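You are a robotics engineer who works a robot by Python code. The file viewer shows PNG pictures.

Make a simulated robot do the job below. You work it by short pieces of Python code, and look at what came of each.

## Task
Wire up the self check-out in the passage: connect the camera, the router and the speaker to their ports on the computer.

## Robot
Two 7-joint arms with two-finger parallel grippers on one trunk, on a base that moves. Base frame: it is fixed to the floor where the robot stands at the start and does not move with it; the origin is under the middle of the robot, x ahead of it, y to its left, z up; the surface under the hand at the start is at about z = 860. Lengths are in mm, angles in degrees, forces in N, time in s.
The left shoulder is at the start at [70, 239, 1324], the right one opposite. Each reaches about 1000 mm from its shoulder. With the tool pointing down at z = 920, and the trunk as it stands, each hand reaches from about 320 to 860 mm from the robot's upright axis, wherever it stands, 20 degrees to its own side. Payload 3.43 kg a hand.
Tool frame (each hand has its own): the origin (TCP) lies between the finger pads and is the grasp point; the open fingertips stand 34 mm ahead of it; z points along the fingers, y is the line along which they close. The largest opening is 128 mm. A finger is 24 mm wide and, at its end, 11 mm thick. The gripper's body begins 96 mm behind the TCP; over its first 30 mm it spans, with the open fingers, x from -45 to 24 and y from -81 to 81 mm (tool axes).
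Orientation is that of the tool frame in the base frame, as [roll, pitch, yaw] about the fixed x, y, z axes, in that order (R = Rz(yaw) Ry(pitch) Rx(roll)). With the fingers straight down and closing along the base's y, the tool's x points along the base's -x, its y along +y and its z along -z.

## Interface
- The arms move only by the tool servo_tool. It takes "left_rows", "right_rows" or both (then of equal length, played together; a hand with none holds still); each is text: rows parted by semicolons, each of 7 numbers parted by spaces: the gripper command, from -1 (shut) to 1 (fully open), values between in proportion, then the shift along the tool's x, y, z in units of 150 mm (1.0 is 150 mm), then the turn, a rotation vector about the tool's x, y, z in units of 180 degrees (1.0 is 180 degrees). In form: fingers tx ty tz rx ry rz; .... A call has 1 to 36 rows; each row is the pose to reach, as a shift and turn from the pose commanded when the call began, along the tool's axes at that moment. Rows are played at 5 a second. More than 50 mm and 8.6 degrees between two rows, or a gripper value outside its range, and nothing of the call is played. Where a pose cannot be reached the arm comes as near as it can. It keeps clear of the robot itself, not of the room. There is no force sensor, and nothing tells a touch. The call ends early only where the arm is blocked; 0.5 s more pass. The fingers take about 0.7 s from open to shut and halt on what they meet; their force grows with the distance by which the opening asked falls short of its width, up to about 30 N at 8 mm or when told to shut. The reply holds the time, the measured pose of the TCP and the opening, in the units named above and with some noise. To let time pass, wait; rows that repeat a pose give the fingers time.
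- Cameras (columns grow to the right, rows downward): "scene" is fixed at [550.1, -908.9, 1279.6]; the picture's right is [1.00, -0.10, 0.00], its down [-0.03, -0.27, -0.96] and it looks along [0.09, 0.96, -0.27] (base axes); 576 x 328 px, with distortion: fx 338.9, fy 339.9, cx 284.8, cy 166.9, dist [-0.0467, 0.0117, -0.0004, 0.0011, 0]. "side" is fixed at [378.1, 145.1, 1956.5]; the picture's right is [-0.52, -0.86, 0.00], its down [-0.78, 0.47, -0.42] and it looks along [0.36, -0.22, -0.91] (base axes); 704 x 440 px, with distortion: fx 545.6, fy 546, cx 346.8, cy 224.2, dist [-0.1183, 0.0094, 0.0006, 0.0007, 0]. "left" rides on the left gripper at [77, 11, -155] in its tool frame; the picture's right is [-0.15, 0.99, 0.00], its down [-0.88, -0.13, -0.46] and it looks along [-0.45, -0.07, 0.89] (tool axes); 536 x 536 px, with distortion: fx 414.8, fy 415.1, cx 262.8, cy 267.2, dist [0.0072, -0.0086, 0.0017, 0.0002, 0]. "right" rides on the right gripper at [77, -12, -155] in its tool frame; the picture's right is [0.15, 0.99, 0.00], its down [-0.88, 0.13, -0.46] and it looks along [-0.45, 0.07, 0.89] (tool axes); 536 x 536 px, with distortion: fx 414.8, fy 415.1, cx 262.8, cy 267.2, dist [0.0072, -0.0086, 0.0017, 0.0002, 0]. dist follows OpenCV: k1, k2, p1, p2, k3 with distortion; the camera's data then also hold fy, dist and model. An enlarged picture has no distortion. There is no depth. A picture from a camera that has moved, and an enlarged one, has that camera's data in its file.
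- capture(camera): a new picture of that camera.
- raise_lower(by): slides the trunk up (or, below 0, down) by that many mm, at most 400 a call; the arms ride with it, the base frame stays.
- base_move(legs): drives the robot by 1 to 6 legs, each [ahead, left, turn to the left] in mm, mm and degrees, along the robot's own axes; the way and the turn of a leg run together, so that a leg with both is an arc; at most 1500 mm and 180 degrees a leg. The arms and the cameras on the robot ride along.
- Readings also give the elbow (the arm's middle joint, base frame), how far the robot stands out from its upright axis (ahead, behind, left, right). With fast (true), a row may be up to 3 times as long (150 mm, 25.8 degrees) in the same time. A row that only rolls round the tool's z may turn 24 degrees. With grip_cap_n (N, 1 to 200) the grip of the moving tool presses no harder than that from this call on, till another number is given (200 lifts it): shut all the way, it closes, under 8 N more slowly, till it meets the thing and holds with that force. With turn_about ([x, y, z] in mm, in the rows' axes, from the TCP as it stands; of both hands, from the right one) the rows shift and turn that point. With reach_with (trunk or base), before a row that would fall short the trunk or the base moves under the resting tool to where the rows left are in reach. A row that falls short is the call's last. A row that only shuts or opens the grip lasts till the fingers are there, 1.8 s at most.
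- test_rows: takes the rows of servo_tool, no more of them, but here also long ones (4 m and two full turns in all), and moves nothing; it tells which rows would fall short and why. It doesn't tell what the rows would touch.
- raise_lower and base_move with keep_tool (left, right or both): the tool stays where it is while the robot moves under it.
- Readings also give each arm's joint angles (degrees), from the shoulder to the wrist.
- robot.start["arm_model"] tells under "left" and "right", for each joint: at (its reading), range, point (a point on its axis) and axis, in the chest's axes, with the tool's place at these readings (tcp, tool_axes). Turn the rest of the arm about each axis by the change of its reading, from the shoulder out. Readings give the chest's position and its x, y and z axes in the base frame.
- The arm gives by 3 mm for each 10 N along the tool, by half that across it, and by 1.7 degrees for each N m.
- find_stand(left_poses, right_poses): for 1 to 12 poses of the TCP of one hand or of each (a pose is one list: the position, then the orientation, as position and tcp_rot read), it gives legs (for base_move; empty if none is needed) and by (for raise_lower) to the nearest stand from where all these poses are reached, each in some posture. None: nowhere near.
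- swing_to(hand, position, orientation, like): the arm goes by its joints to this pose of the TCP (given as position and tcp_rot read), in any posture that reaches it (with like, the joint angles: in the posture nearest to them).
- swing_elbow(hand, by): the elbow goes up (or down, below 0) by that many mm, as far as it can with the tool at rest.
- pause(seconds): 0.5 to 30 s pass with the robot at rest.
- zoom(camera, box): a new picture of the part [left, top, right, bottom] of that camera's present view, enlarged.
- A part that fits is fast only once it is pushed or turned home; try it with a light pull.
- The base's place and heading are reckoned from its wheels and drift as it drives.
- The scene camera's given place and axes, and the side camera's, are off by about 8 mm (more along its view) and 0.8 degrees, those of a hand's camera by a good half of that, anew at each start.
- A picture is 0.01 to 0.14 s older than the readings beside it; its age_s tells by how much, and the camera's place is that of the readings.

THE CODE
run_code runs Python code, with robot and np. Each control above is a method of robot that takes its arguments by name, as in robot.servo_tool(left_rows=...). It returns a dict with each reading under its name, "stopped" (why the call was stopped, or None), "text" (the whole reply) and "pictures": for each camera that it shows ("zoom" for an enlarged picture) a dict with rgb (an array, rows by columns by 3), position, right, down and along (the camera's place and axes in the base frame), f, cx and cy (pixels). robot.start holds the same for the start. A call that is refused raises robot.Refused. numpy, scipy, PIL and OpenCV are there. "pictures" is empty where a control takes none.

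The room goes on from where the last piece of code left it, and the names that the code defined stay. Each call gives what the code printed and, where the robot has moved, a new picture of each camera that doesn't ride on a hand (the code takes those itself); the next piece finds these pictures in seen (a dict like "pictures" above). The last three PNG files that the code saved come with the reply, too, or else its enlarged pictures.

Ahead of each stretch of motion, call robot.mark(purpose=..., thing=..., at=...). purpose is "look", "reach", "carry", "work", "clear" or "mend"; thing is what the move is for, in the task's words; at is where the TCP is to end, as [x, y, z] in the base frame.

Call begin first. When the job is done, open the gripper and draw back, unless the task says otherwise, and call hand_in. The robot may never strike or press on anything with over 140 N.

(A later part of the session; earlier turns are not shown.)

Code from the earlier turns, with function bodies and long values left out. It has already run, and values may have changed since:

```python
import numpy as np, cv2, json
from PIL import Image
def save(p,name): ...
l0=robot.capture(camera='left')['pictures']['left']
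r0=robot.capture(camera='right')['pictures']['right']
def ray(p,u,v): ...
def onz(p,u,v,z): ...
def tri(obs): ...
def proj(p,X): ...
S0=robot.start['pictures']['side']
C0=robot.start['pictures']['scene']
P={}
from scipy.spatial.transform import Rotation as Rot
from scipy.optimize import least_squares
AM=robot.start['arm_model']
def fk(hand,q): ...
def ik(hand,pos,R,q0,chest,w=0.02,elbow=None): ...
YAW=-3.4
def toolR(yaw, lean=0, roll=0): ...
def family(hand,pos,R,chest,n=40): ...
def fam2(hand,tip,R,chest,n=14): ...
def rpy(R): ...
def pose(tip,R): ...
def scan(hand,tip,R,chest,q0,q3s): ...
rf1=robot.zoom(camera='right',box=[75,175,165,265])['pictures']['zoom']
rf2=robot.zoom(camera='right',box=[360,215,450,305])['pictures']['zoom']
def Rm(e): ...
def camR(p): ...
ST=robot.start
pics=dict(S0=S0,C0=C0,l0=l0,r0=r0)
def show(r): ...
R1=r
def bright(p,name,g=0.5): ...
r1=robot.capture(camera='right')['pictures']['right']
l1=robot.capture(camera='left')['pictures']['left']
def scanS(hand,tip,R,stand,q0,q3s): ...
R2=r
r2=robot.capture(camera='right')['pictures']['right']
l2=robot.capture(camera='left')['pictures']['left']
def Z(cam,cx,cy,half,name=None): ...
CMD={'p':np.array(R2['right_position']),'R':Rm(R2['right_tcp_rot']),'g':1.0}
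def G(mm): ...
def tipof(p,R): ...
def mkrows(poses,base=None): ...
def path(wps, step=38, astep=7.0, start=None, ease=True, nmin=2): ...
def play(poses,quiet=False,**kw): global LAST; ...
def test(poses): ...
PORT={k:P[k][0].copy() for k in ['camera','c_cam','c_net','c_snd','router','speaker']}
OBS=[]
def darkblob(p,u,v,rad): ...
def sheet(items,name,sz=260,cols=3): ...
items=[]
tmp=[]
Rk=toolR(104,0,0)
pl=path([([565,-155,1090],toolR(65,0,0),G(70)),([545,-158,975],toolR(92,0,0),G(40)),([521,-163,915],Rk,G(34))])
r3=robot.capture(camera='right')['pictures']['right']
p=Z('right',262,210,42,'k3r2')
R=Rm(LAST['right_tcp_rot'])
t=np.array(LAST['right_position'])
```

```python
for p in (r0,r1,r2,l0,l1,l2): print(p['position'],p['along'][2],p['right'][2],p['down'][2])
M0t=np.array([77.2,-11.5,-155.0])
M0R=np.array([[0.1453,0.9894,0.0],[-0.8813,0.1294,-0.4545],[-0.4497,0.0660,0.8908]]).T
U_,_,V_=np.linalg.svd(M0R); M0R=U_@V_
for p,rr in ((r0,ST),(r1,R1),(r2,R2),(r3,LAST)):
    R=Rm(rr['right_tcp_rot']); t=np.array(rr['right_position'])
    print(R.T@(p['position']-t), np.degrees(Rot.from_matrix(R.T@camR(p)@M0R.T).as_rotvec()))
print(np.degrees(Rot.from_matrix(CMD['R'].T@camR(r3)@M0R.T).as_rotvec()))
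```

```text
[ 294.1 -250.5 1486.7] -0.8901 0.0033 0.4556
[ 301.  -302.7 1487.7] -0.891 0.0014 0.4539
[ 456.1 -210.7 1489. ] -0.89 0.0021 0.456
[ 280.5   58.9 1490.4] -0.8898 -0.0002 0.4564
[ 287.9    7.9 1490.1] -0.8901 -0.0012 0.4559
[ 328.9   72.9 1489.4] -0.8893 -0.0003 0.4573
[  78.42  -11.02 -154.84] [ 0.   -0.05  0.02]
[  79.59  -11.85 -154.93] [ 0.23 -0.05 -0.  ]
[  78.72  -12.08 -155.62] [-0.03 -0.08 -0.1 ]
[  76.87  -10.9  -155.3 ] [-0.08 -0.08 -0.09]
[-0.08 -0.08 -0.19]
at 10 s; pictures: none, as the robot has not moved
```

```python
EV={}
def addev(name,pic,rr,cmd=True):
    Rc=camR(pic)@M0R.T; U_,_,V_=np.linalg.svd(Rc); Rc=U_@V_
    EV[name]=dict(cam=(pic['position']-Rc@M0t,Rc),read=(np.array(rr['right_position']),Rm(rr['right_tcp_rot'])),cmd=(CMD['p'].copy(),CMD['R'].copy()) if cmd is True else cmd,w=rr['right_width'])
addev('e2',r2,R2,cmd=(np.array(R2['right_position']),Rm(R2['right_tcp_rot']))); addev('e3',r3,LAST)
pics['k2r']['ev']='e2'; pics['k2l']['ev']='e2l'
for p in (rf1,rf2): p['cam']='right'; p['ev']='e2'
TOBS=[] # tool-fixed pad corners: (pic,x,side,width,u,v,sigma)
TOBS+=[(rf1,12,-1,128,324,119,2),(rf1,-12,-1,128,324,398,2),(rf2,12,1,128,231,117,2),(rf2,-12,1,128,149,368,2)]
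k3r=pics['k3r'];k3c=pics['k3c']
TOBS+=[(k3r,12,-1,34.2,164,247,1.5),(k3r,12,1,34.2,471,293,1.5),(dict(k3c,tev='e3'),12,1,34.2,218,121,1.5),(dict(k3c,tev='e3'),12,-1,34.2,320,104,1.5)]
OBS+=[(pics['k2r'],'K1top',291,155.5,1.5),(k3r,'K1top',299.5,249,2),(k3c,'K1top',267,192,1.5),(pics['k2l'],'K1top',218,170,2),
      (pics['k2r'],'K1tip',424,185,1.5),(k3r,'K1tip',284,406,1.5),(k3c,'K1tip',250,172,2),(pics['k2l'],'K1tip',350,156,2),
      (pics['k2r'],'K2top',242.5,374,1.5),(k3c,'K2top',373,172,1.5),(pics['k2l'],'K2top',278,377,2),
      (pics['k2r'],'K2tip',371,402,1.5),(k3c,'K2tip',353,152,2),(pics['k2l'],'K2tip',405,366,2)]
PTS=dict(PORT); PTS.update(K1top=np.array([519,-164,878.]),K1tip=np.array([510,-138,875.]),K2top=np.array([557,-152,878.]),K2tip=np.array([548,-126,875.]))
def rv(v): return Rot.from_rotvec(np.radians(v)).as_matrix()
def ortho(R): U_,_,V_=np.linalg.svd(R); return U_@V_
FIX={'scene':(C0['position'],ortho(camR(C0))),'side':(S0['position'],ortho(camR(S0))),'left':(l2['position'],ortho(camR(l2)))}
CAL={}
def pproj(p,c):
    x,y=c[0]/c[2],c[1]/c[2]
    if p.get('dist') is not None:
        k1,k2,p1,p2,k3=p['dist']; r2_=x*x+y*y; rad=1+k1*r2_+k2*r2_**2
        x,y=x*rad+2*p1*x*y+p2*(r2_+2*x*x), y*rad+p1*(r2_+2*y*y)+2*p2*x*y
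    return np.array([p['cx']+p['f']*x,p['cy']+p.get('fy',p['f'])*y])
def BA(verbose=True,extra=None):
    names=sorted({o[1] for o in OBS}); evs=list(EV)
    idx={}; n=0
    for k,sz in [('mount',6),('scene',6),('side',6),('left',6),('cmd',6),('rec',1)]+[(('e',e),6) for e in evs]+[(('p',q),3) for q in names]:
        idx[k]=slice(n,n+sz); n+=sz
    x0=np.zeros(n)
    for k in idx:
        if k in CAL.get('x',{}): x0[idx[k]]=CAL['x'][k]
        elif k[0]=='p': x0[idx[k]]=PTS[k[1]]
    def unpack(x):
        mt=M0t+x[idx['mount']][:3]; mR=rv(x[idx['mount']][3:])@M0R
        T={e:(EV[e]['cam'][0]+x[idx[('e',e)]][:3],rv(x[idx[('e',e)]][3:])@EV[e]['cam'][1]) for e in evs}
        F={c:(FIX[c][0]+x[idx[c]][:3],rv(x[idx[c]][3:])@FIX[c][1]) for c in FIX}
        return mt,mR,T,F
    def res(x,detail=False):
        mt,mR,T,F=unpack(x); r=[]; det=[]
        r.append(x[idx['mount']]/np.array([3,3,3,.35,.35,.35]))
        for c in ('scene','side'): r.append(x[idx[c]]/np.array([8,8,8,.8,.8,.8]))
        r.append(x[idx['left']]/np.array([3,3,3,.35,.35,.35]))
        r.append(x[idx['cmd']]/np.array([1,1,1,.1,.1,.1])); r.append((x[idx['rec']]-0.8)/0.5)
        cR=rv(x[idx['cmd']][3:]); c0=np.array(R2['right_position'])
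        for e in evs:
            t,R=T[e]
            for key,sp,sr in (('cam',.75,.07),('read',.75,.07),('cmd',.45,.1)):
                if EV[e][key] is None: continue
                t1,R1_=EV[e][key]
                if key=='cmd': t1=c0+cR@(t1-c0)+x[idx['cmd']][:3]; R1_=cR@R1_
                dR=R@R1_.T; w=np.degrees(np.array([dR[2,1]-dR[1,2],dR[0,2]-dR[2,0],dR[1,0]-dR[0,1]])/2)
                r.append((t-t1)/sp); r.append(w/sr)
        def cam(p):
            if p['cam']=='right': t,R=T[p['ev']]; return t+R@mt,R@mR
            return F[p['cam']]
        for p,nm,u,v,s in OBS:
            o,Rc=cam(p); e_=pproj(p,Rc.T@(x[idx[('p',nm)]]-o))-(u,v); r.append(e_/s); det.append((p['cam'],p['ev'],nm,e_))
        for p,xx,sd,w,u,v,s in TOBS:
            t,R=T[p.get('tev',p['ev'])]; X=t+R@np.array([xx,sd*(w/2+x[idx['rec']][0]),34]); o,Rc=cam(p)
            e_=pproj(p,Rc.T@(X-o))-(u,v); r.append(e_/s); det.append((p['cam'],p['ev'],'pad',e_))
        zs=np.array([x[idx[('p',q)]] for q in PORT]); r.append((zs[:,2]-zs[:,2].mean())/PORTSIG)
        if extra: r.append(extra({q:x[idx[('p',q)]] for q in names}))
        if detail: return det
        return np.concatenate(r)
    s=least_squares(res,x0,loss='soft_l1',f_scale=2.5,x_scale='jac')
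    cov=np.linalg.pinv(s.jac.T@s.jac); sd=np.sqrt(np.diag(cov))
    CAL['x']={k:s.x[idx[k]].copy() for k in idx}; CAL['mt'],CAL['mR'],CAL['T'],CAL['F']=unpack(s.x)
    for q in names: PTS[q]=s.x[idx[('p',q)]].copy()
    print('cost',2*s.cost,'n',len(s.fun)-n)
    for k in (['mount','scene','side','left','cmd','rec'] if verbose else ['mount','cmd']): print(k,s.x[idx[k]],'+-',sd[idx[k]])
    for q in names:
        if verbose or q in PORT: print(q,PTS[q],'+-',sd[idx[('p',q)]])
    for d_ in res(s.x,True):
        if np.abs(d_[3]).max()>2.5: print('  resid',d_)
PORTSIG=2.0
BA()
```

```text
cost 33.89456431013929 n 84
mount [ 2.77 -0.92  2.02 -0.   -0.38 -0.39] +- [0.38 0.38 0.49 0.09 0.09 0.08]
scene [-0.19 -1.92  9.45  0.25  0.01  0.22] +- [2.78 2.8  2.42 0.17 0.3  0.14]
side [ 0.11 -2.    0.47  0.37 -0.1   0.24] +- [6.73 4.54 4.22 0.23 0.36 0.13]
left [ 1.4   1.78  0.37  0.3  -0.24 -0.11] +- [1.93 2.33 1.88 0.17 0.19 0.16]
cmd [-0.77 -0.46  0.17  0.    0.04  0.06] +- [0.49 0.47 0.44 0.06 0.06 0.06]
rec [0.94] +- [0.14]
K1tip [ 512.6  -140.12  874.49] +- [0.53 0.58 0.98]
K1top [ 520.25 -163.93  877.29] +- [0.53 0.57 0.94]
K2tip [ 551.16 -128.07  874.  ] +- [0.61 0.65 1.08]
K2top [ 558.41 -151.65  876.96] +- [0.59 0.64 0.97]
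c_cam [821.62  50.04 904.01] +- [1.36 1.17 1.95]
c_net [817.22 -30.23 904.39] +- [1.27 0.97 1.84]
c_snd [ 812.97 -110.34  904.27] +- [1.19 0.84 1.82]
camera [828.72 175.78 903.26] +- [1.57 1.62 2.19]
router [ 805.93 -240.77  904.38] +- [1.16 0.84 1.79]
speaker [ 798.51 -381.15  904.56] +- [1.17 0.94 1.84]
  resid ('scene', 'c', 'K1tip', array([-1.62, -2.59]))
at 10 s; pictures: none, as the robot has not moved
```

```python
def rebase():
    x=CAL['x']['cmd']; cR=rv(x[3:]); c0=np.array(R2['right_position'])
    f=lambda t,R:(c0+cR@(t-c0)+x[:3],cR@R)
    CMD['p'],CMD['R']=f(CMD['p'],CMD['R'])
    for e in EV:
        if EV[e]['cmd'] is not None: EV[e]['cmd']=f(*EV[e]['cmd'])
    CAL['x']['cmd']=np.zeros(6)
rebase()
Rk=toolR(107,0,0); K1=np.array([520.3,-163.9,871.9])
pl=path([(K1+[0,0,12],Rk,G(28)),(K1,Rk,G(26))],step=20)
test(pl)
r=play(pl+[(K1,Rk,G(6))])
p=Z('scene',247,250,24,'k4c'); p['ev']='c'
p=Z('right',262,235,55,'k4r'); p['ev']='e4'; addev('e4',p,LAST)
```

```text
4 every row is in reach
t 11.4 rows 5 stopped None tip [ 519.67 -163.18  871.8 ] err [-0.5  0.7 -0.1] [ 0.04  0.22 -0.2 ] w 10.3
   q [76.3, 50.9, -112.0, 137.5, -120.7, 75.4, -172.8] elbow [622.1, -468.9, 1246.1] chest [95.5, -85.9, 1325.2]
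at 11 s; pictures: scene, side, k4c.png, k4r.png
```

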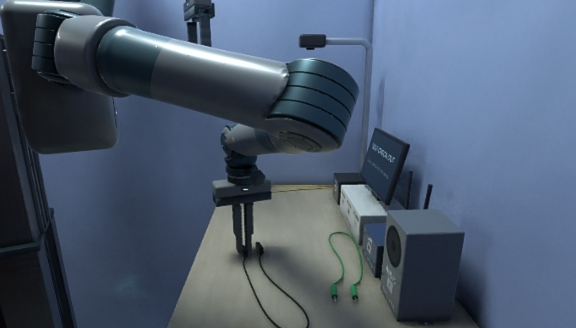

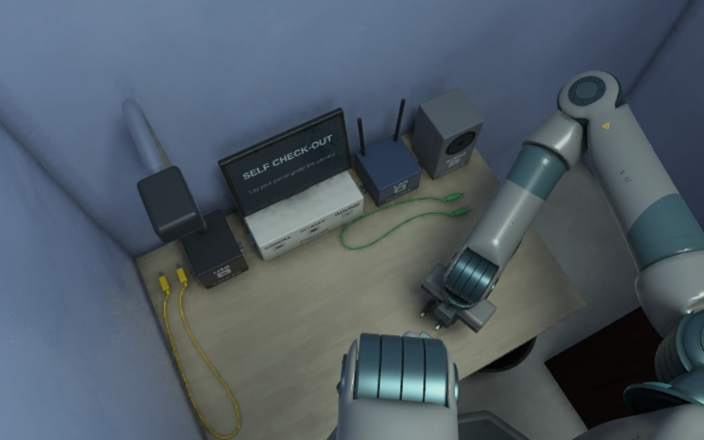

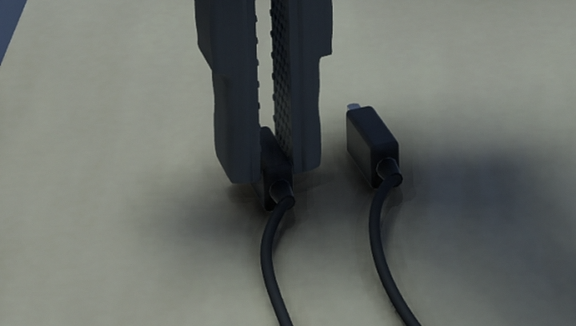

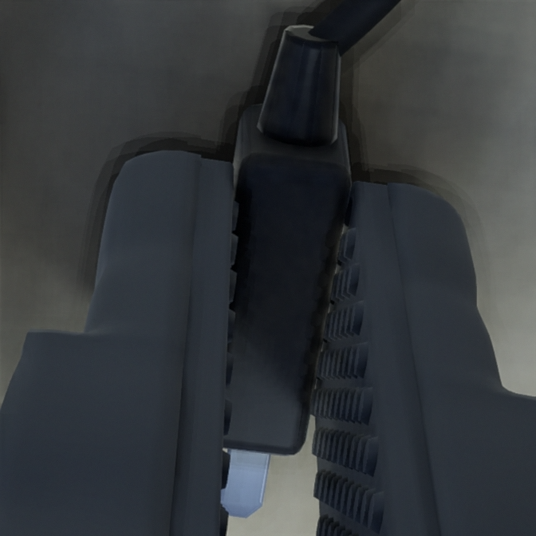

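```python
def simq(poses,q0=None,every=2,lam=1e-3):
    ch=np.array(LAST['chest position']); Rb=np.array(LAST['chest axes']).T
    q=np.array(q0 if q0 is not None else LAST['right_joint angles'],float); lo,hi=np.array(AM['right']['range']).T; lo=lo-1;hi=hi+1
    for i,(tip,R,g) in enumerate(poses):
        pos=Rb.T@(np.array(tip)-34*R[:,2]-ch); Rl=Rb.T@R; qp=q.copy()
        def f(q):
            p,Rq,pts=fk('right',q)
            return np.concatenate([p-pos,300*Rot.from_matrix(Rq@Rl.T).as_rotvec(),0.05*(q-qp)])
        s=least_squares(f,np.clip(q,lo+1e-3,hi-1e-3),bounds=(lo,hi)); q=s.x
        if i%every==0 or i==len(poses)-1:
            pts=(Rb@fk('right',q)[2].T).T+ch
            print(i,q.round(0),'elb',pts[3].round(0),'wr',pts[5].round(0),'dq',np.abs(q-qp).max().round(0),'err',np.linalg.norm(s.fun[:6]).round(1))
    return q
g6=G(6)
for hd in (0,15,30):
    pl=path([([521,-160,890],toolR(104,0,2),g6),([560,-85,905],toolR((104+hd)/2,0,22),g6),([606,-14,885],toolR(hd+3,0,44),g6),([610,-10,870.9],toolR(hd,0,46),g6)],step=30)
    print(hd); simq(pl,every=3); test(pl)
```

```text
0
0 [  78.   51. -110.  137. -116.   76. -172.] elb [ 626. -468. 1255.] wr [ 529. -158. 1159.] dq 5.0 err 0.0
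3 [  78.   51. -106.  131. -104.   72. -163.] elb [ 625. -471. 1257.] wr [ 572. -149. 1166.] dq 4.0 err 0.0
6 [  77.   52. -102.  123.  -95.   67. -154.] elb [ 624. -471. 1252.] wr [ 616. -145. 1163.] dq 3.0 err 0.0
9 [  74.   53.  -99.  119.  -90.   59. -143.] elb [ 616. -482. 1241.] wr [ 643. -157. 1150.] dq 4.0 err 0.0
12 [  68.   56.  -96.  119.  -94.   46. -129.] elb [ 598. -505. 1224.] wr [ 641. -184. 1126.] dq 5.0 err 0.0
15 [  60.   57.  -92.  119. -107.   33. -107.] elb [ 580. -518. 1195.] wr [ 622. -200. 1089.] dq 9.0 err 0.0
17 [  53.   57.  -88.  118. -118.   28.  -96.] elb [ 566. -521. 1168.] wr [ 610. -204. 1058.] dq 4.0 err 0.0
18 every row is in reach
15
0 [  78.   51. -110.  137. -115.   76. -172.] elb [ 626. -468. 1255.] wr [ 529. -158. 1159.] dq 5.0 err 0.0
3 [  78.   51. -105.  129. -102.   72. -165.] elb [ 627. -467. 1258.] wr [ 580. -145. 1166.] dq 4.0 err 0.0
6 [  77.   50. -101.  120.  -91.   67. -157.] elb [ 628. -462. 1251.] wr [ 632. -136. 1160.] dq 3.0 err 0.0
9 [  73.   52.  -98.  115.  -85.   58. -150.] elb [ 618. -477. 1236.] wr [ 662. -155. 1141.] dq 4.0 err 0.0
12 [  67.   54.  -95.  112.  -83.   44. -142.] elb [ 602. -494. 1214.] wr [ 669. -180. 1106.] dq 5.0 err 0.0
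15 [  60.   55.  -94.  109.  -83.   31. -136.] elb [ 588. -502. 1187.] wr [ 660. -198. 1058.] dq 3.0 err 0.0
16 every row is in reach
30
0 [  78.   51. -110.  137. -115.   76. -172.] elb [ 626. -468. 1255.] wr [ 529. -158. 1159.] dq 5.0 err 0.0
3 [  79.   50. -105.  127.  -99.   71. -167.] elb [ 630. -461. 1259.] wr [ 590. -139. 1166.] dq 5.0 err 0.0
6 [  77.   48. -101.  116.  -86.   67. -162.] elb [ 634. -449. 1249.] wr [ 652. -125. 1156.] dq 4.0 err 0.0
9 [  71.   50.  -96.  108.  -77.   58. -160.] elb [ 622. -463. 1225.] wr [ 692. -148. 1125.] dq 3.0 err 0.0
12 [  64.   51.  -92.  102.  -68.   47. -159.] elb [ 606. -474. 1192.] wr [ 708. -173. 1076.] dq 3.0 err 0.0
13 [  61.   51.  -91.  101.  -67.   44. -161.] elb [ 602. -475. 1182.] wr [ 707. -178. 1058.] dq 2.0 err 0.0
14 every row is in reach
at 11 s; pictures: scene, side
```

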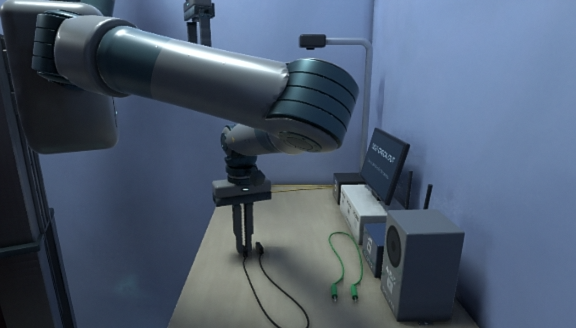

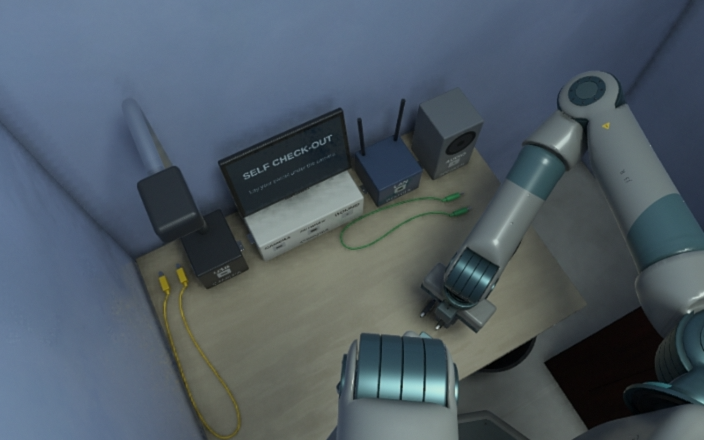

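```python
hd=22; LAY=np.array([610,-10,870.9])
robot.mark(purpose='carry',thing='camera lead: first black USB plug, rolled onto its flat side',at=list(LAY-34*toolR(hd,0,46)[:,2]))
pl=path([([521,-160,890],toolR(104,0,2),g6),([560,-85,905],toolR((104+hd)/2,0,22),g6),([606,-14,886],toolR(hd+2,0,45),g6),(LAY+[0,0,3],toolR(hd,0,46),g6)],step=30)
r=play(pl+[(LAY,toolR(hd,0,46),g6)])
r5=robot.capture(camera='right')['pictures']['right']; save(r5,'r5.png')
def loc(cam,X):
    if cam=='right':
        o=CMD['p']+CMD['R']@CAL['mt']; Rc=CMD['R']@CAL['mR']; return pproj(r0,Rc.T@(np.array(X)-o))
    o,Rc=CAL['F'][cam]; return pproj({'scene':C0,'side':S0,'left':l0}[cam],Rc.T@(np.array(X)-o))
print(loc('left',LAY),loc('side',LAY),loc('scene',LAY))
p=Z('left',*loc('left',LAY),35,'k5l')
p=Z('right',262,225,60,'k5r')
```

```text
t 15.0 rows 16 stopped None tip [613.21  -8.05 872.27] err [3.24 1.88 1.28] [ 0.22 -0.02  0.1 ] w 10.3
   q [61.0, 53.1, -92.5, 106.2, -74.8, 36.8, -148.2] elbow [594.9, -491.4, 1183.0] chest [95.1, -86.5, 1323.3]
[169.89 228.88] [356.34 321.58] [276.06 221.86]
at 15 s; pictures: scene, side, r5.png, k5l.png, k5r.png
```

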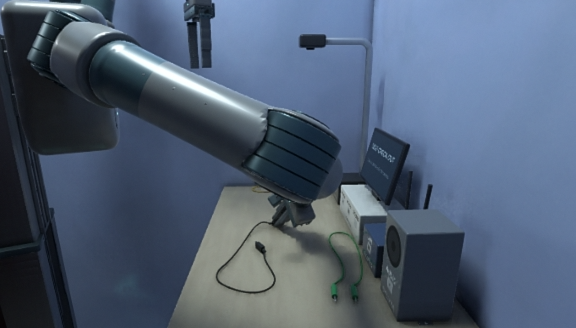

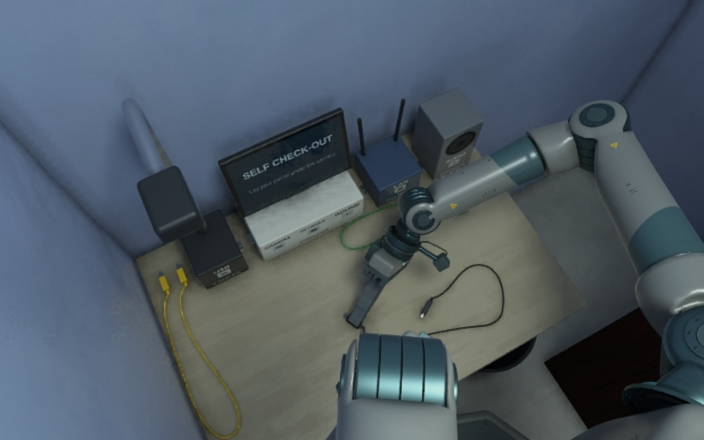

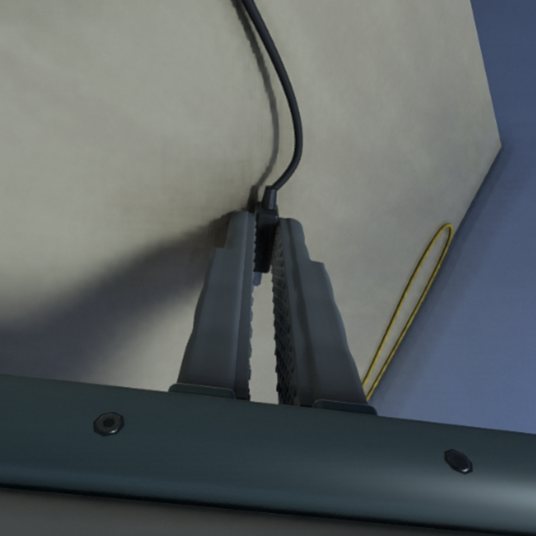

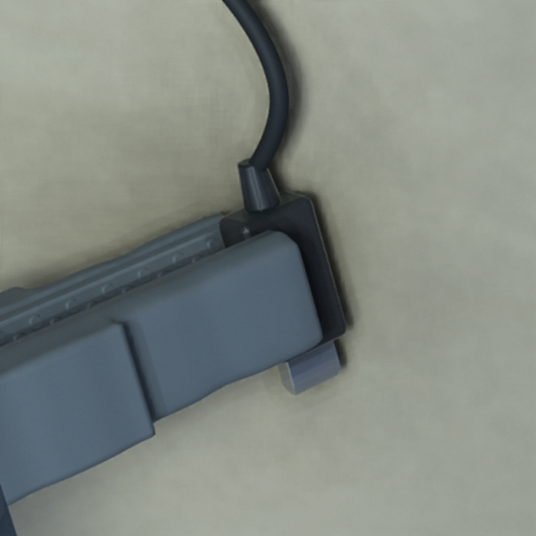

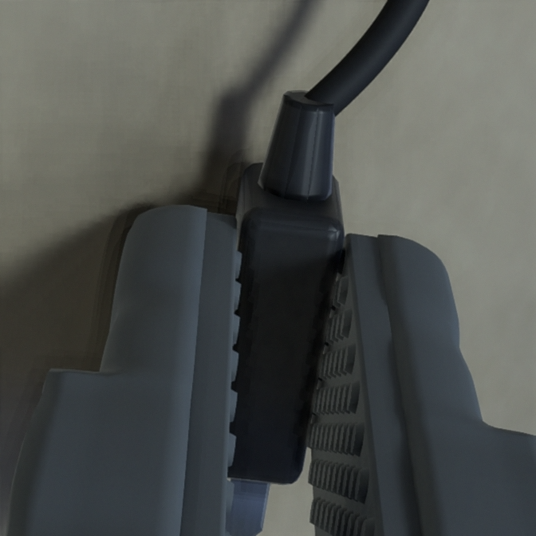

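```python
print('cam-derived err',r5['position']-(CMD['p']+CMD['R']@M0t))
TZ=858.7
def hv(hd): return np.array([np.cos(np.radians(hd)),np.sin(np.radians(hd)),0])
hh=hv(hd); ee=hv(hd-90); piv=LAY-5.8*ee; piv[2]=TZ; up=np.array([0,0,1.])
robot.mark(purpose='work',thing='camera lead: tip the first black USB plug flat',at=list(piv+9.3*ee+58*up))
rows=[(piv+5.8*ee+12.7*up,toolR(hd,0,46),G(15)),(piv+6.5*ee+13.4*up,toolR(hd,0,46),G(15)),
      (piv+13*ee+13*up,toolR(hd,0,38),G(15)),(piv+17*ee+11*up,toolR(hd,0,30),G(15)),
      (piv+16*ee+17*up,toolR(hd,2,23),G(20)),(piv+13*ee+23*up-1*hh,toolR(hd,5,16),G(28)),(piv+11*ee+26*up-2*hh,toolR(hd,9,9),G(34)),(piv+10*ee+27*up-3*hh,toolR(hd,13,3),G(36)),(piv+9.3*ee+27*up-4*hh,toolR(hd,15,0),G(36))]
r=play(rows)
r6=robot.capture(camera='right')['pictures']['right']; save(r6,'r6.png'); addev('e6',r6,LAST)
p=Z('right',262,220,60,'k6r'); p['ev']='e6'
p=Z('scene',*loc('scene',piv+10*up),24,'k6c'); p['ev']='c'
```

```text
cam-derived err [0.16 1.68 0.38]
t 17.6 rows 9 stopped None tip [610.34 -12.61 887.14] err [2.76 2.24 1.46] [-0.13  0.06 -0.23] w 36.2
   q [79.4, 33.2, -108.5, 124.8, -127.1, 77.8, -80.7] elbow [665.0, -340.6, 1246.7] chest [96.1, -85.2, 1323.0]
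at 18 s; pictures: scene, side, r6.png, k6r.png, k6c.png
```

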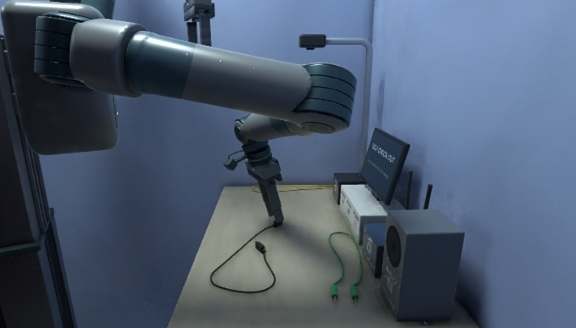

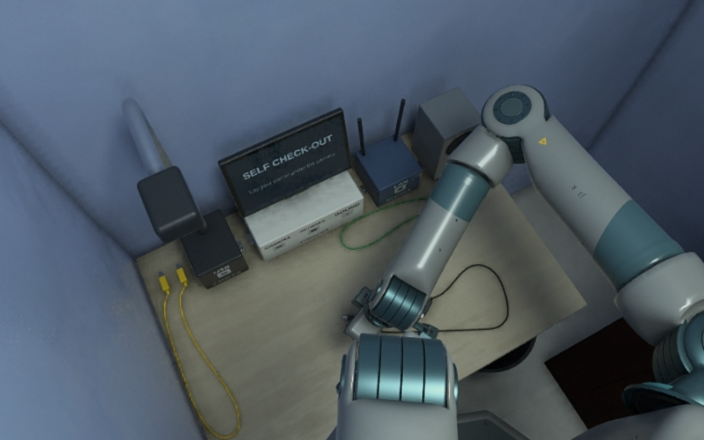

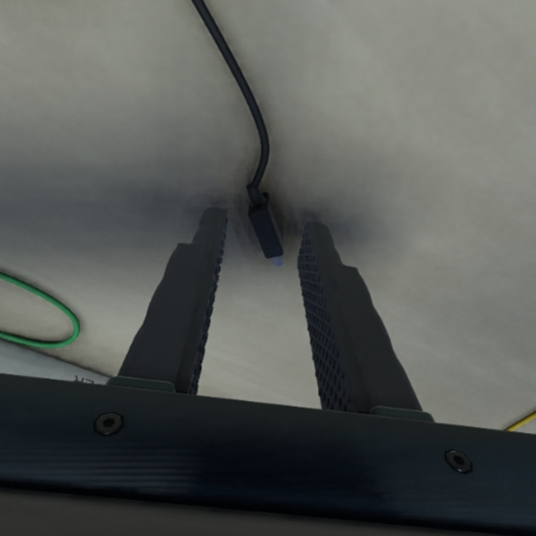

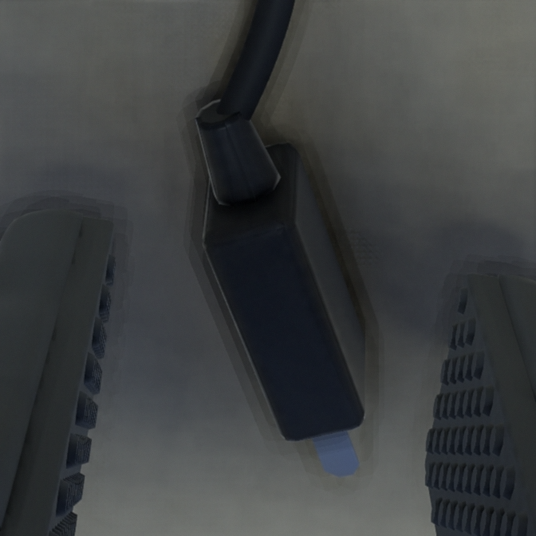

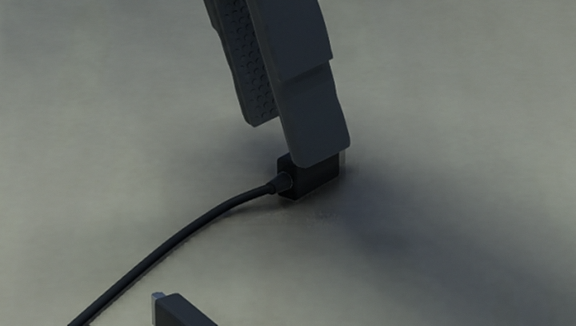

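```python
print('cam-derived err',r6['position']-(CMD['p']+CMD['R']@M0t))
CH=np.array([95.5,-85.6,1323.3]); RB=np.array(LAST['chest axes']).T
QL=np.array(LAST['left_joint angles'],float); print(QL,LAST['left_position'],LAST['left_tcp_rot'],LAST['left_elbow'])
def step_ik(hand,q,tip,R):
    lo,hi=np.array(AM[hand]['range']).T; lo=lo-.5; hi=hi+.5
    pos=RB.T@(np.array(tip)-34*R[:,2]-CH); Rl=RB.T@R; qp=np.array(q,float)
    def f(q):
        p,Rq,pts=fk(hand,q)
        return np.concatenate([p-pos,300*Rot.from_matrix(Rq@Rl.T).as_rotvec(),0.05*(q-qp)])
    s=least_squares(f,np.clip(qp,lo+1e-3,hi-1e-3),bounds=(lo,hi))
    return s.x,np.linalg.norm(s.fun[:6])
def joints(hand,q): return (RB@fk(hand,q)[2].T).T+CH
def wally(x): return 371-0.058*(x-203)
RL0=Rm(LAST['left_tcp_rot']); tL0=tipof(np.array(LAST['left_position']),RL0)
print(tL0,joints('left',QL)[[1,3,5]])
for tip in [(430,90,1200),(430,90,1100),(480,60,1150),(480,60,1080),(520,20,1150),(520,20,1080),(480,0,1150),(480,0,1080),(560,60,1080),(450,-40,1100)]:
    q=QL.copy()
    for s in np.linspace(0,1,7)[1:]:
        q,e_=step_ik('left',q,tL0+(np.array(tip)-tL0)*s,RL0)
    J=joints('left',q); print(tip,q.round(0),J[3].round(0),'wall clr',round(wally(J[3][0])-J[3][1]-83),'err',round(e_,1))
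```

```text
cam-derived err [1.68 0.66 0.82]
[ 167.2   10.4 -132.5  124.5  -20.    55.8 -122.2] [407.6, 91.7, 1332.3] [-179.9, -0.1, -158.2] [156.1, 255.8, 1735.2]
[ 407.57   91.62 1298.3 ] [[  67.93  162.61 1323.53]
 [ 155.7   255.55 1733.73]
 [ 402.1    90.78 1570.8 ]]
(430, 90, 1200) [ 158.    2. -138.  129.  -26.   39. -120.] [ 238.  226. 1713.] wall clr 60 err 0.0
(430, 90, 1100) [ 150.   -8. -145.  133.  -31.   20. -116.] [ 313.  174. 1676.] wall clr 108 err 0.0
(480, 60, 1150) [ 151.   -6. -139.  122.  -26.   35. -119.] [ 306.  187. 1681.] wall clr 95 err 0.0
(480, 60, 1080) [ 145.  -12. -144.  124.  -29.   23. -117.] [ 350.  156. 1647.] wall clr 124 err 0.0
(520, 20, 1150) [ 148.  -10. -137.  113.  -24.   39. -119.] [ 331.  160. 1663.] wall clr 120 err 0.0
(520, 20, 1080) [ 142.  -16. -141.  115.  -26.   29. -117.] [ 369.  137. 1629.] wall clr 142 err 0.0
(480, 0, 1150) [ 152.  -12. -134.  119.  -22.   35. -116.] [ 311.  140. 1677.] wall clr 142 err 0.0
(480, 0, 1080) [ 146.  -18. -138.  120.  -24.   25. -114.] [ 350.  110. 1643.] wall clr 170 err 0.0
(560, 60, 1080) [ 138.  -11. -144.  109.  -29.   34. -121.] [ 384.  177. 1614.] wall clr 100 err 0.0
(450, -40, 1100) [ 152.  -20. -132.  122.  -20.   26. -111.] [ 323.   81. 1659.] wall clr 200 err 0.0
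at 18 s; pictures: none, as the robot has not moved
```

```python
import time
def fkJ(hand,q):
    M=AM[hand]; Rc=np.eye(3); tc=np.zeros(3); pts=[]; axs=[]
    for i in range(7):
        ax=AXN[hand][i]; p=PTN[hand][i]
        pts.append(Rc@p+tc); axs.append(Rc@ax)
        R=cv2.Rodrigues(ax*np.radians(q[i]-M['at'][i]))[0]
        tc=Rc@(p-R@p)+tc; Rc=Rc@R
    tcp=Rc@np.array(M['tcp'])+tc; pts=np.array(pts); axs=np.array(axs)
    return tcp,Rc@R0N[hand],pts,np.vstack([np.cross(axs,tcp-pts).T,300*axs.T])
AXN={h_:[np.array(x)/np.linalg.norm(x) for x in AM[h_]['axis']] for h_ in AM}; PTN={h_:[np.array(x) for x in AM[h_]['point']] for h_ in AM}
R0N={h_:ortho(np.array(AM[h_]['tool_axes']).T) for h_ in AM}
def step_ik(hand,q,tip,R):
    lo,hi=np.array(AM[hand]['range']).T; lo=lo-.5; hi=hi+.5
    pos=RB.T@(np.array(tip)-34*R[:,2]-CH); Rl=RB.T@R; q=np.array(q,float); free=np.ones(7,bool)
    for it in range(12):
        p,Rq,pts,J=fkJ(hand,q); e_=np.concatenate([pos-p,300*cv2.Rodrigues(Rl@Rq.T)[0].ravel()])
        if np.linalg.norm(e_)<0.3: break
        Jf=J*free; dq=np.degrees(Jf.T@np.linalg.solve(Jf@Jf.T+50*np.eye(6),e_)); dq*=min(1,12/np.abs(dq).max())
        qn=q+dq; free&=(qn>lo)&(qn<hi); q=np.clip(qn,lo,hi)
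    return q,np.linalg.norm(e_)
def simpath(hand,q,wps,step=40,astep=10):
    out=[];worst=0;dqm=0
    for (t0,Ra),(t1,Rb_) in zip(wps[:-1],wps[1:]):
        w=Rot.from_matrix(Ra.T@Rb_).as_rotvec(); n=int(max(np.linalg.norm(np.array(t1)-t0)/step,np.degrees(np.linalg.norm(w))/astep))+1
        for s in np.linspace(0,1,n+1)[1:]:
            qn,e_=step_ik(hand,q,np.array(t0)+(np.array(t1)-t0)*s,Ra@cv2.Rodrigues(w*s)[0]); dqm=max(dqm,np.abs(qn-q).max()); q=qn; worst=max(worst,e_); out.append(q)
    return np.array(out),worst,dqm
def vise(V,H,gam,L=15,psi=0):
    a_=np.array([np.cos(np.radians(gam))*np.cos(np.radians(H)),np.cos(np.radians(gam))*np.sin(np.radians(H)),np.sin(np.radians(gam))])
    Q=cv2.Rodrigues(a_*np.radians(psi))[0]
    Rr=Q@toolR(H,L+gam,0); wup=-(Q@toolR(H,gam,0))[:,2]
    return a_,wup,(np.array(V)-18*a_-4*wup,Rr)
def leftR(a_,xdir): 
    z=-a_; x=xdir-z*(xdir@z); x/=np.linalg.norm(x); return np.array([x,np.cross(z,x),z]).T
QR=np.array(LAST['right_joint angles'],float); cur=(tipof(CMD['p'],CMD['R']),CMD['R'])
res=[]; t0=time.time()
for V in [(520,60,1050),(560,0,1000),(600,-60,980),(620,20,1000),(560,100,1050),(500,120,1100),(620,-120,980),(560,60,1120),(660,-40,1000)]:
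  for H in (20,45,70,95):
    for gam in (15,30,45,60,75):
        a_,wup,rp=vise(V,H,gam)
        qs,e1,d1=simpath('right',QR,[cur,rp])
        if e1>2 or d1>22: continue
        lo,hi=np.array(AM['right']['range']).T; mr=np.minimum(qs[-1]-lo,hi-qs[-1]).min()
        for k_ in range(4):
            xd=cv2.Rodrigues(a_*np.pi/2*k_)[0]@wup; RLa=leftR(a_,xd)
            ang=np.degrees(Rot.from_matrix(RL0.T@RLa).magnitude())
            if ang>110: continue
            ql,e2,d2=simpath('left',QL,[(tL0,RL0),(np.array(V)+2.5*a_,RLa)])
            if e2>2 or d2>22: continue
            clr=min(min(wally(J[3][0])-J[3][1]-83,wally(J[5][0])-J[5][1]-68) for J in [joints('left',q) for q in ql[-3:]])
            res.append((clr,V,H,gam,k_,round(ang),qs[-1].round(0),round(mr),ql[-1].round(0)))
print(time.time()-t0,len(res))
for x in sorted([x for x in res if x[0]>35 and x[7]>8],key=lambda x:(x[3],x[1],x[2])): print(round(x[0]),*x[1:])
```

```text
6.4683287143707275 105
at 18 s; pictures: none, as the robot has not moved
```

```python
for x in sorted(res,key=lambda x:(x[3],x[1],x[2])):
    if x[0]>-10: print(round(x[0]),*x[1:])
```

```text
-10 (520, 60, 1050) 20 15 0 75 [  88.   12.  -99.  142. -121.  106.  -50.] 2 [  91.  -11. -147.   48.   -0.  116. -145.]
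-10 (500, 120, 1100) 20 30 1 103 [  94.   -4. -102.  139. -124.  116.  -39.] 0 [ 109.   -2. -148.   72.   -5.   99.  -59.]
33 (560, 100, 1050) 20 30 1 103 [  85.    8. -105.  137. -139.  113.  -52.] 2 [  97.   -9. -148.   48.   -6.  109.  -59.]
-8 (500, 120, 1100) 20 45 1 97 [ 104.  -17. -119.  140. -127.  116.  -19.] 0 [ 119.   -1. -148.   84.   -9.   82.  -58.]
32 (620, -120, 980) 70 45 0 65 [  25.   80.  -65.  133. -164.   13. -137.] 0 [ 102.   -9. -137.   76.    4.   45. -110.]
45 (620, 20, 1000) 20 45 0 45 [  90.    9. -138.  140. -164.  112.  -34.] 0 [  92.  -18. -141.   36.  -15.  101. -144.]
97 (620, 20, 1000) 20 45 1 97 [  90.    9. -138.  140. -164.  112.  -34.] 0 [  94.  -19. -148.   36.  -10.  100.  -56.]
-3 (660, -40, 1000) 70 45 0 65 [  58.   69.  -91.  130. -164.   21. -128.] 0 [ 102.   -4. -139.   68.    3.   56. -113.]
46 (600, -60, 980) 95 60 0 78 [  64.   69. -108.  114. -164.  -25. -143.] 0 [ 117.   -9. -144.  102.    8.   14.  -90.]
-5 (600, -60, 980) 95 60 3 34 [  64.   69. -108.  114. -164.  -25. -143.] 0 [ 111.   -2. -135.  102.  -37.   17. -141.]
94 (620, -120, 980) 95 60 0 78 [  72.   73. -119.  109. -164.  -35. -143.] 0 [ 116.  -16. -143.   95.   11.   17.  -87.]
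47 (620, -120, 980) 95 60 3 34 [  72.   73. -119.  109. -164.  -35. -143.] 0 [ 110.   -9. -133.   95.  -34.   19. -139.]
45 (660, -40, 1000) 95 60 0 78 [  73.   64. -113.  106. -164.  -28. -136.] 0 [ 116.   -9. -146.   90.    8.   26.  -90.]
46 (560, 60, 1120) 95 75 0 74 [  47.   59.  -77.  126. -164.  -10. -138.] 0 [ 141.   -3. -148.  111.   -6.   30.  -74.]
147 (600, -60, 980) 95 75 0 74 [  39.   65.  -85.  104. -164.  -40. -148.] 0 [ 125.  -22. -148.   98.   -3.   20.  -69.]
90 (600, -60, 980) 95 75 3 22 [  39.   65.  -85.  104. -164.  -40. -148.] 0 [ 120.  -15. -140.   98.  -35.   24. -132.]
159 (620, -120, 980) 95 75 0 74 [  41.   69.  -88.   99. -164.  -49. -146.] 0 [ 120.  -24. -141.   90.  -22.   26.  -49.]
127 (620, -120, 980) 95 75 3 22 [  41.   69.  -88.   99. -164.  -49. -146.] 0 [ 118.  -21. -138.   90.  -32.   28. -132.]
63 (620, 20, 1000) 95 75 0 74 [  44.   57.  -84.  104. -164.  -31. -144.] 0 [ 123.  -10. -148.   98.  -16.   25.  -66.]
21 (620, 20, 1000) 95 75 3 22 [  44.   57.  -84.  104. -164.  -31. -144.] 0 [ 119.   -5. -140.   98.  -37.   29. -139.]
121 (660, -40, 1000) 95 75 0 74 [  49.   61.  -89.   98. -164.  -42. -141.] 0 [ 121.  -19. -148.   87.   -8.   31.  -68.]
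65 (660, -40, 1000) 95 75 3 22 [  49.   61.  -89.   98. -164.  -42. -141.] 0 [ 116.  -12. -137.   87.  -34.   35. -139.]
at 18 s; pictures: none, as the robot has not moved
```

```python
loR,hiR=np.array(AM['right']['range']).T
def marg(qs): return np.minimum(qs-loR,hiR-qs).min()
def lclr(ql): return min(min(wally(J[3][0])-J[3][1]-83,wally(J[5][0])-J[5][1]-68) for J in [joints('left',q) for q in ql])
def ang(A,B): return np.degrees(Rot.from_matrix(A.T@B).magnitude())
res=[]; t0=time.time()
Vs=[(560,0,1000),(600,-60,980),(620,20,1000),(560,80,1020),(620,-120,980),(660,-40,1000),(520,40,1000),(600,40,1080)]
for V in Vs:
  for H in (0,25,50,75,100):
    for gam in (30,45,60,75):
      for psi in (15,30,50,70):
        a_,wup,rp=vise(V,H,gam,15,psi)
        qs,e1,d1=simpath('right',QR,[cur,rp])
        if e1>2 or d1>20 or marg(qs[-3:])<6 or np.abs(qs[:,5]).min()<15: continue
        for k_ in range(4):
            xd=cv2.Rodrigues(a_*np.pi/2*k_)[0]@wup; RLa=leftR(a_,xd)
            if ang(RL0,RLa)>75: continue
            ql,e2,d2=simpath('left',QL,[(tL0,RL0),(np.array(V)+2.5*a_,RLa)])
            if e2>2 or d2>22: continue
            res.append((lclr(ql[-3:]),V,H,gam,psi,k_,round(ang(RL0,RLa)),round(ang(rp[1],toolR(YAW,15,0))),qs[-1].round(0),round(marg(qs[-3:])),ql[-1].round(0)))
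print(time.time()-t0,len(res))
for x in sorted([x for x in res if x[0]>30],key=lambda x:x[7])[:40]: print(round(x[0]),*x[1:])
```

```text
code29:20: RuntimeWarning: divide by zero encountered in scalar divide
  Jf=J*free; dq=np.degrees(Jf.T@np.linalg.solve(Jf@Jf.T+50*np.eye(6),e_)); dq*=min(1,12/np.abs(dq).max())
15.168989896774292 6
at 18 s; pictures: none, as the robot has not moved
```

```python
for x in res: print(round(x[0]),*x[1:])
print('right arm only')
for V in [(600,-60,980),(620,20,1000)]:
  for H in (0,25,50,75,100):
    for gam in (0,20,40,60):
      s=''
      for psi in (-30,0,30,60):
        a_,wup,rp=vise(V,H,gam,15,psi)
        qs,e1,d1=simpath('right',QR,[cur,rp])
        s+='  %-22s'%(str(qs[-1][4:].round(0).astype(int).tolist())+('!' if e1>2 or d1>20 else ''))
      print(V,H,gam,s)
```

```text
-167 (560, 0, 1000) 75 30 15 3 63 88 [  93.   58. -125.  134. -129.   20. -142.] 7 [  85.   22. -112.   91.  -25.   50. -172.]
-13 (620, 20, 1000) 50 30 15 0 73 66 [  80.   55. -109.  137. -156.   44. -102.] 7 [  91.   -6. -143.   47.    5.   90. -116.]
-88 (620, 20, 1000) 50 30 30 3 67 73 [  82.   59. -113.  128. -137.   18. -119.] 12 [  79.    2. -102.   47.  -33.   95. -172.]
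-138 (560, 80, 1020) 50 30 30 3 67 73 [  76.   50. -105.  136. -151.   34. -102.] 7 [  85.   15. -109.   68.  -28.   87. -172.]
-200 (560, 80, 1020) 75 30 15 3 63 88 [  90.   47. -115.  131. -131.   27. -132.] 10 [  84.   30. -107.   89.  -28.   60. -172.]
-109 (600, 40, 1080) 50 30 30 3 67 73 [  88.   59. -106.  136. -128.   28. -118.] 7 [  92.    8. -114.   61.  -18.   89. -172.]
right arm only
(600, -60, 980) 0 0   [-98, 109, -60]         [-116, 91, -57]         [-140, 64, -58]         [-164, 25, -57]!      
(600, -60, 980) 0 20   [-107, 116, -40]        [-138, 111, -43]        [-164, 81, -90]!        [-164, 28, -92]!      
(600, -60, 980) 0 40   [-107, 116, -18]        [-141, 116, -8]!        [-164, 114, -4]!        [-164, 19, -122]!     
(600, -60, 980) 0 60   [-101, 116, -1]!        [-126, 116, 6]!         [-164, 116, -11]!       [-164, 2, -145]!      
(600, -60, 980) 25 0   [-110, 106, -74]        [-119, 81, -82]         [-117, 46, -100]        [-54, 18, -169]!      
(600, -60, 980) 25 20   [-126, 116, -53]        [-149, 88, -66]!        [-159, 44, -83]         [-142, -9, -102]      
(600, -60, 980) 25 40   [-128, 116, -20]!       [-164, 108, -29]!       [-164, 44, -125]!       [-164, -12, -105]     
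(600, -60, 980) 25 60   [-119, 116, -5]!        [-164, 116, -26]!       [-156, 22, -164]!       [-164, -23, -127]!    
(600, -60, 980) 50 0   [-125, 101, -91]        [-118, 70, -112]        [-85, 45, -148]         [-63, 71, -172]!      
(600, -60, 980) 50 20   [-151, 110, -77]!       [-153, 62, -99]!        [-107, 21, -145]!       [-90, 116, -172]!     
(600, -60, 980) 50 40   [-164, 116, -50]!       [-164, 60, -149]!       [-164, 6, -112]         [-148, -47, -115]!    
(600, -60, 980) 50 60   [-164, 116, -39]!       [-164, 31, -172]!       [-164, -9, -135]!       [-164, -52, -121]     
(600, -60, 980) 75 0   [-141, 87, -113]!       [-110, 60, -145]        [-92, 105, -172]!       [-76, 116, -172]!     
(600, -60, 980) 75 20   [-164, 89, -158]!       [-136, 40, -139]        [-89, 66, -172]!        [-76, 116, -172]!     
(600, -60, 980) 75 40   [-164, 58, -172]!       [-164, 22, -131]        [-164, -28, -113]!      [-73, 116, -172]!     
(600, -60, 980) 75 60   [-164, 116, -45]!       [-164, 1, -149]!        [-164, -39, -129]       [-161, -80, -121]!    
(600, -60, 980) 100 0   [-153, 64, -139]!       [-99, 31, -172]!        [-86, 116, -172]!       [-66, 116, -172]!     
(600, -60, 980) 100 20   [-164, 53, -155]        [-114, 16, -172]!       [-90, 107, -172]!       [-65, 116, -172]!     
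(600, -60, 980) 100 40   [-164, 28, -167]!       [-164, -12, -133]!      [-164, -55, -118]!      [-60, 116, -172]!     
(600, -60, 980) 100 60   [-164, 1, -168]!        [-164, -31, -142]       [-164, -68, -130]!      [-53, 116, -172]!     
(620, 20, 1000) 0 0   [-95, 109, -66]         [-111, 92, -59]         [-134, 68, -56]         [-164, 35, -50]       
(620, 20, 1000) 0 20   [-105, 116, -49]        [-131, 108, -46]        [-163, 85, -51]         [-164, 41, -90]!      
(620, 20, 1000) 0 40   [-106, 116, -30]        [-139, 116, -25]!       [-164, 104, -2]!        [-164, 32, -125]!     
(620, 20, 1000) 0 60   [-102, 116, -14]        [-129, 116, 0]!         [-164, 116, -10]!       [-149, 16, -166]!     
(620, 20, 1000) 25 0   [-105, 105, -80]        [-113, 82, -84]         [-114, 50, -95]         [-72, 16, -144]!      
(620, 20, 1000) 25 20   [-123, 116, -63]        [-142, 93, -69]         [-153, 51, -80]         [-142, 2, -96]        
(620, 20, 1000) 25 40   [-127, 116, -36]        [-164, 102, -35]!       [-164, 57, -124]!       [-164, -2, -101]      
(620, 20, 1000) 25 60   [-118, 116, -10]!       [-164, 116, -24]!       [-155, 36, -172]!       [-164, -13, -125]!    
(620, 20, 1000) 50 0   [-118, 98, -96]         [-111, 71, -112]        [-84, 48, -142]         [-56, 58, -172]!      
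(620, 20, 1000) 50 20   [-143, 107, -81]        [-145, 69, -98]         [-112, 26, -133]        [-94, 105, -172]!     
(620, 20, 1000) 50 40   [-164, 116, -60]!       [-164, 80, -162]!       [-164, 14, -104]        [-135, -46, -119]!    
(620, 20, 1000) 50 60   [-164, 116, -38]!       [-164, 43, -172]!       [-164, 2, -132]!        [-161, -45, -117]     
(620, 20, 1000) 75 0   [-132, 87, -116]        [-104, 62, -144]        [-79, 79, -172]!        [-80, 116, -172]!     
(620, 20, 1000) 75 20   [-162, 87, -104]        [-131, 44, -134]        [-88, 65, -172]!        [-82, 116, -172]!     
(620, 20, 1000) 75 40   [-164, 97, -59]!        [-164, 30, -122]        [-147, -26, -120]!      [-80, 116, -172]!     
(620, 20, 1000) 75 60   [-164, 116, -42]!       [-164, 12, -146]!       [-164, -32, -124]       [-154, -79, -119]!    
(620, 20, 1000) 100 0   [-142, 68, -141]        [-93, 41, -172]!        [-89, 116, -172]!       [-68, 116, -172]!     
(620, 20, 1000) 100 20   [-164, 55, -137]        [-102, 10, -172]!       [-86, 102, -172]!       [-69, 116, -172]!     
(620, 20, 1000) 100 40   [-164, 39, -161]!       [-133, -12, -154]       [-92, 60, -172]!        [-66, 116, -172]!     
(620, 20, 1000) 100 60   [-161, 14, -170]!       [-164, -23, -137]       [-158, -66, -128]!      [-60, 116, -172]!
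at 18 s; pictures: none, as the robot has not moved
```

```python
def pframe(H,gam):
    R=Rot.from_euler('z',H,degrees=True).as_matrix()@Rot.from_euler('y',-gam,degrees=True).as_matrix()
    return R   # columns: a (along plug), left, up
def handR(F,lean,roll):
    return F@(Rot.from_euler('x',roll,degrees=True)*Rot.from_euler('y',-lean,degrees=True)).as_matrix()@np.diag([-1.,1,-1])
def handpose(V,F,a_off,depth,lean,roll):
    # fingertip centre at a_off along the plug from V (front face of the body, on the axis), depth beyond the axis
    Q=F@Rot.from_euler('x',roll,degrees=True).as_matrix()
    return np.array(V)+Q@np.array([a_off,0,-depth]),handR(F,lean,roll)
def spheres(hand,q):
    p,R,pts,_=fkJ(hand,q); J=(RB@pts.T).T+CH; p=RB@p+CH; R=RB@R; S=[]
    for s in np.linspace(0.15,1,5): S.append((*(J[1]+(J[3]-J[1])*s),70 if s<1 else 83))
    for s in np.linspace(0.2,1,5): S.append((*(J[3]+(J[5]-J[3])*s),55 if s<1 else 66))
    for x,y,z,r_ in [(0,0,-185,52),(0,0,-140,42),(-12,0,-111,34),(-12,45,-111,34),(-12,-45,-111,34),(80,0,-160,35),(80,30,-160,28),(80,-30,-160,28)]: S.append((*(p+R@np.array([x,y,z])),r_))
    return np.array(S)
def armgap(ql,qr):
    A=spheres('left',ql);B=spheres('right',qr)
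    return (np.linalg.norm(A[:,None,:3]-B[None,:,:3],axis=2)-A[:,3,None]-B[None,:,3]).min()
loL,hiL=np.array(AM['left']['range']).T
res=[]
for V in [(600,-60,980),(620,0,980),(640,-40,960),(600,0,1020),(640,-100,980),(580,40,980),(660,0,1000)]:
  for H in (0,15,30,45):
    for gam,L,aL in ((10,18,-20),(15,18,-20),(5,18,-20)):
      for psi0,dl in ((0,45),(0,55),(10,45),(15,35)):
        F=pframe(H,gam)
        rw=[cur]+[handpose(V,F,-19,4,L,s) for s in np.linspace(psi0,psi0+dl,4)]+[([790,150,900],toolR(YAW,L,0))]
        lw=[(tL0,RL0)]+[handpose(V,F,15,4,aL,s) for s in np.linspace(psi0,psi0+dl-90,4)]
        qs,e1,d1=simpath('right',QR,rw); ql,e2,d2=simpath('left',QL,lw)
        if e1>2 or e2>2: continue
        qa,_,_=simpath('right',QR,rw[:2]); qb,_,_=simpath('left',QL,lw[:2])
        res.append((round(lclr(ql[::2])),round(armgap(qb[-1],qa[-1])),round(marg(qs)),round(np.minimum(ql-loL,hiL-ql).min()),round(d1),round(d2),V,H,gam,psi0,dl,qb[-1].round(0).tolist(),ql[-1].round(0).tolist()))
print(len(res))
for x in sorted(res,key=lambda x:-min(x[0],x[1]*2,x[2]*4,(25-x[4])*5,(25-x[5])*5))[:25]: print(*x)
```

```text
200
9 6 2 0 16 12 (640, -100, 980) 15 5 0 55 [102.0, -24.0, -130.0, 58.0, -39.0, 69.0, -125.0] [93.0, -1.0, -117.0, 77.0, -40.0, 45.0, -144.0]
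18 6 0 0 24 10 (640, -40, 960) 0 5 0 55 [105.0, -24.0, -140.0, 60.0, -32.0, 66.0, -146.0] [94.0, -3.0, -125.0, 65.0, -27.0, 59.0, -170.0]
7 6 0 0 15 17 (640, -100, 980) 0 5 0 45 [96.0, -24.0, -120.0, 54.0, -53.0, 78.0, -134.0] [81.0, -1.0, -102.0, 63.0, -45.0, 65.0, -163.0]
9 6 0 0 16 10 (640, -100, 980) 15 10 0 55 [106.0, -24.0, -131.0, 65.0, -40.0, 62.0, -121.0] [96.0, -1.0, -119.0, 82.0, -43.0, 39.0, -141.0]
-6 6 0 0 19 14 (640, -40, 960) 0 5 10 45 [97.0, -24.0, -127.0, 55.0, -55.0, 81.0, -132.0] [85.0, 1.0, -109.0, 65.0, -47.0, 65.0, -160.0]
-6 6 7 1 16 10 (640, -40, 960) 15 5 0 55 [107.0, -22.0, -143.0, 63.0, -25.0, 61.0, -135.0] [97.0, 1.0, -128.0, 77.0, -25.0, 43.0, -159.0]
-9 6 0 0 15 13 (640, -40, 960) 0 5 0 45 [105.0, -24.0, -140.0, 60.0, -32.0, 66.0, -146.0] [84.0, 3.0, -110.0, 63.0, -36.0, 64.0, -172.0]
17 6 0 0 27 8 (620, 0, 980) 45 15 0 55 [120.0, -19.0, -148.0, 88.0, -25.0, 38.0, -103.0] [117.0, -2.0, -148.0, 109.0, -38.0, -4.0, -115.0]
8 6 0 0 27 9 (640, -40, 960) 0 10 0 55 [109.0, -23.0, -141.0, 68.0, -32.0, 57.0, -143.0] [96.0, -2.0, -126.0, 72.0, -29.0, 51.0, -170.0]
-15 6 0 0 25 10 (640, -40, 960) 0 10 10 45 [102.0, -24.0, -131.0, 63.0, -52.0, 71.0, -129.0] [89.0, 2.0, -113.0, 72.0, -46.0, 57.0, -161.0]
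-18 6 0 0 27 10 (620, 0, 980) 45 15 0 45 [120.0, -19.0, -148.0, 88.0, -25.0, 38.0, -103.0] [112.0, 4.0, -147.0, 112.0, -45.0, -12.0, -119.0]
-18 6 0 0 17 11 (660, 0, 1000) 0 5 0 55 [107.0, -20.0, -140.0, 59.0, -31.0, 70.0, -150.0] [96.0, -1.0, -124.0, 62.0, -25.0, 65.0, -172.0]
-21 6 0 0 22 14 (640, -40, 960) 0 10 0 45 [109.0, -23.0, -141.0, 68.0, -32.0, 57.0, -143.0] [85.0, 5.0, -110.0, 69.0, -39.0, 58.0, -172.0]
-21 7 0 0 16 21 (640, -100, 980) 15 10 10 45 [93.0, -24.0, -111.0, 55.0, -69.0, 86.0, -109.0] [82.0, 4.0, -97.0, 82.0, -71.0, 55.0, -127.0]
-23 6 0 0 17 20 (640, -40, 960) 0 5 15 35 [91.0, -24.0, -116.0, 51.0, -70.0, 91.0, -127.0] [77.0, 4.0, -94.0, 65.0, -58.0, 72.0, -159.0]
-24 6 2 0 15 12 (640, -100, 980) 15 5 0 45 [102.0, -24.0, -130.0, 58.0, -39.0, 69.0, -125.0] [87.0, 4.0, -112.0, 78.0, -39.0, 43.0, -153.0]
-26 6 3 0 17 7 (620, 0, 980) 30 15 0 55 [120.0, -20.0, -148.0, 86.0, -25.0, 40.0, -118.0] [110.0, 6.0, -138.0, 102.0, -35.0, 13.0, -138.0]
-27 6 0 0 15 10 (640, -100, 980) 15 10 0 45 [106.0, -24.0, -131.0, 65.0, -40.0, 62.0, -121.0] [89.0, 5.0, -114.0, 82.0, -43.0, 38.0, -151.0]
-28 6 0 0 17 12 (660, 0, 1000) 0 5 10 45 [105.0, -24.0, -136.0, 54.0, -42.0, 79.0, -141.0] [93.0, 1.0, -118.0, 62.0, -33.0, 67.0, -169.0]
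-32 6 0 0 24 9 (660, 0, 1000) 0 10 0 55 [111.0, -19.0, -140.0, 67.0, -32.0, 62.0, -147.0] [98.0, 1.0, -124.0, 69.0, -27.0, 58.0, -172.0]
-36 6 0 0 18 13 (640, -40, 960) 0 10 15 35 [97.0, -24.0, -124.0, 60.0, -63.0, 81.0, -123.0] [82.0, 5.0, -102.0, 71.0, -53.0, 63.0, -161.0]
-37 6 0 0 17 9 (640, -40, 960) 15 10 0 55 [110.0, -23.0, -144.0, 70.0, -27.0, 54.0, -132.0] [99.0, 2.0, -129.0, 82.0, -29.0, 36.0, -157.0]
-39 6 0 0 32 9 (640, -40, 960) 30 10 0 55 [112.0, -23.0, -146.0, 73.0, -22.0, 49.0, -121.0] [104.0, 2.0, -134.0, 92.0, -29.0, 20.0, -142.0]
-40 6 0 0 17 8 (640, -40, 960) 15 15 0 55 [114.0, -24.0, -144.0, 76.0, -30.0, 47.0, -128.0] [101.0, 2.0, -130.0, 87.0, -34.0, 30.0, -153.0]
-28 6 3 0 33 10 (640, -100, 980) 30 5 0 45 [107.0, -24.0, -137.0, 63.0, -28.0, 61.0, -116.0] [94.0, 6.0, -122.0, 91.0, -36.0, 21.0, -140.0]
at 18 s; pictures: none, as the robot has not moved
```

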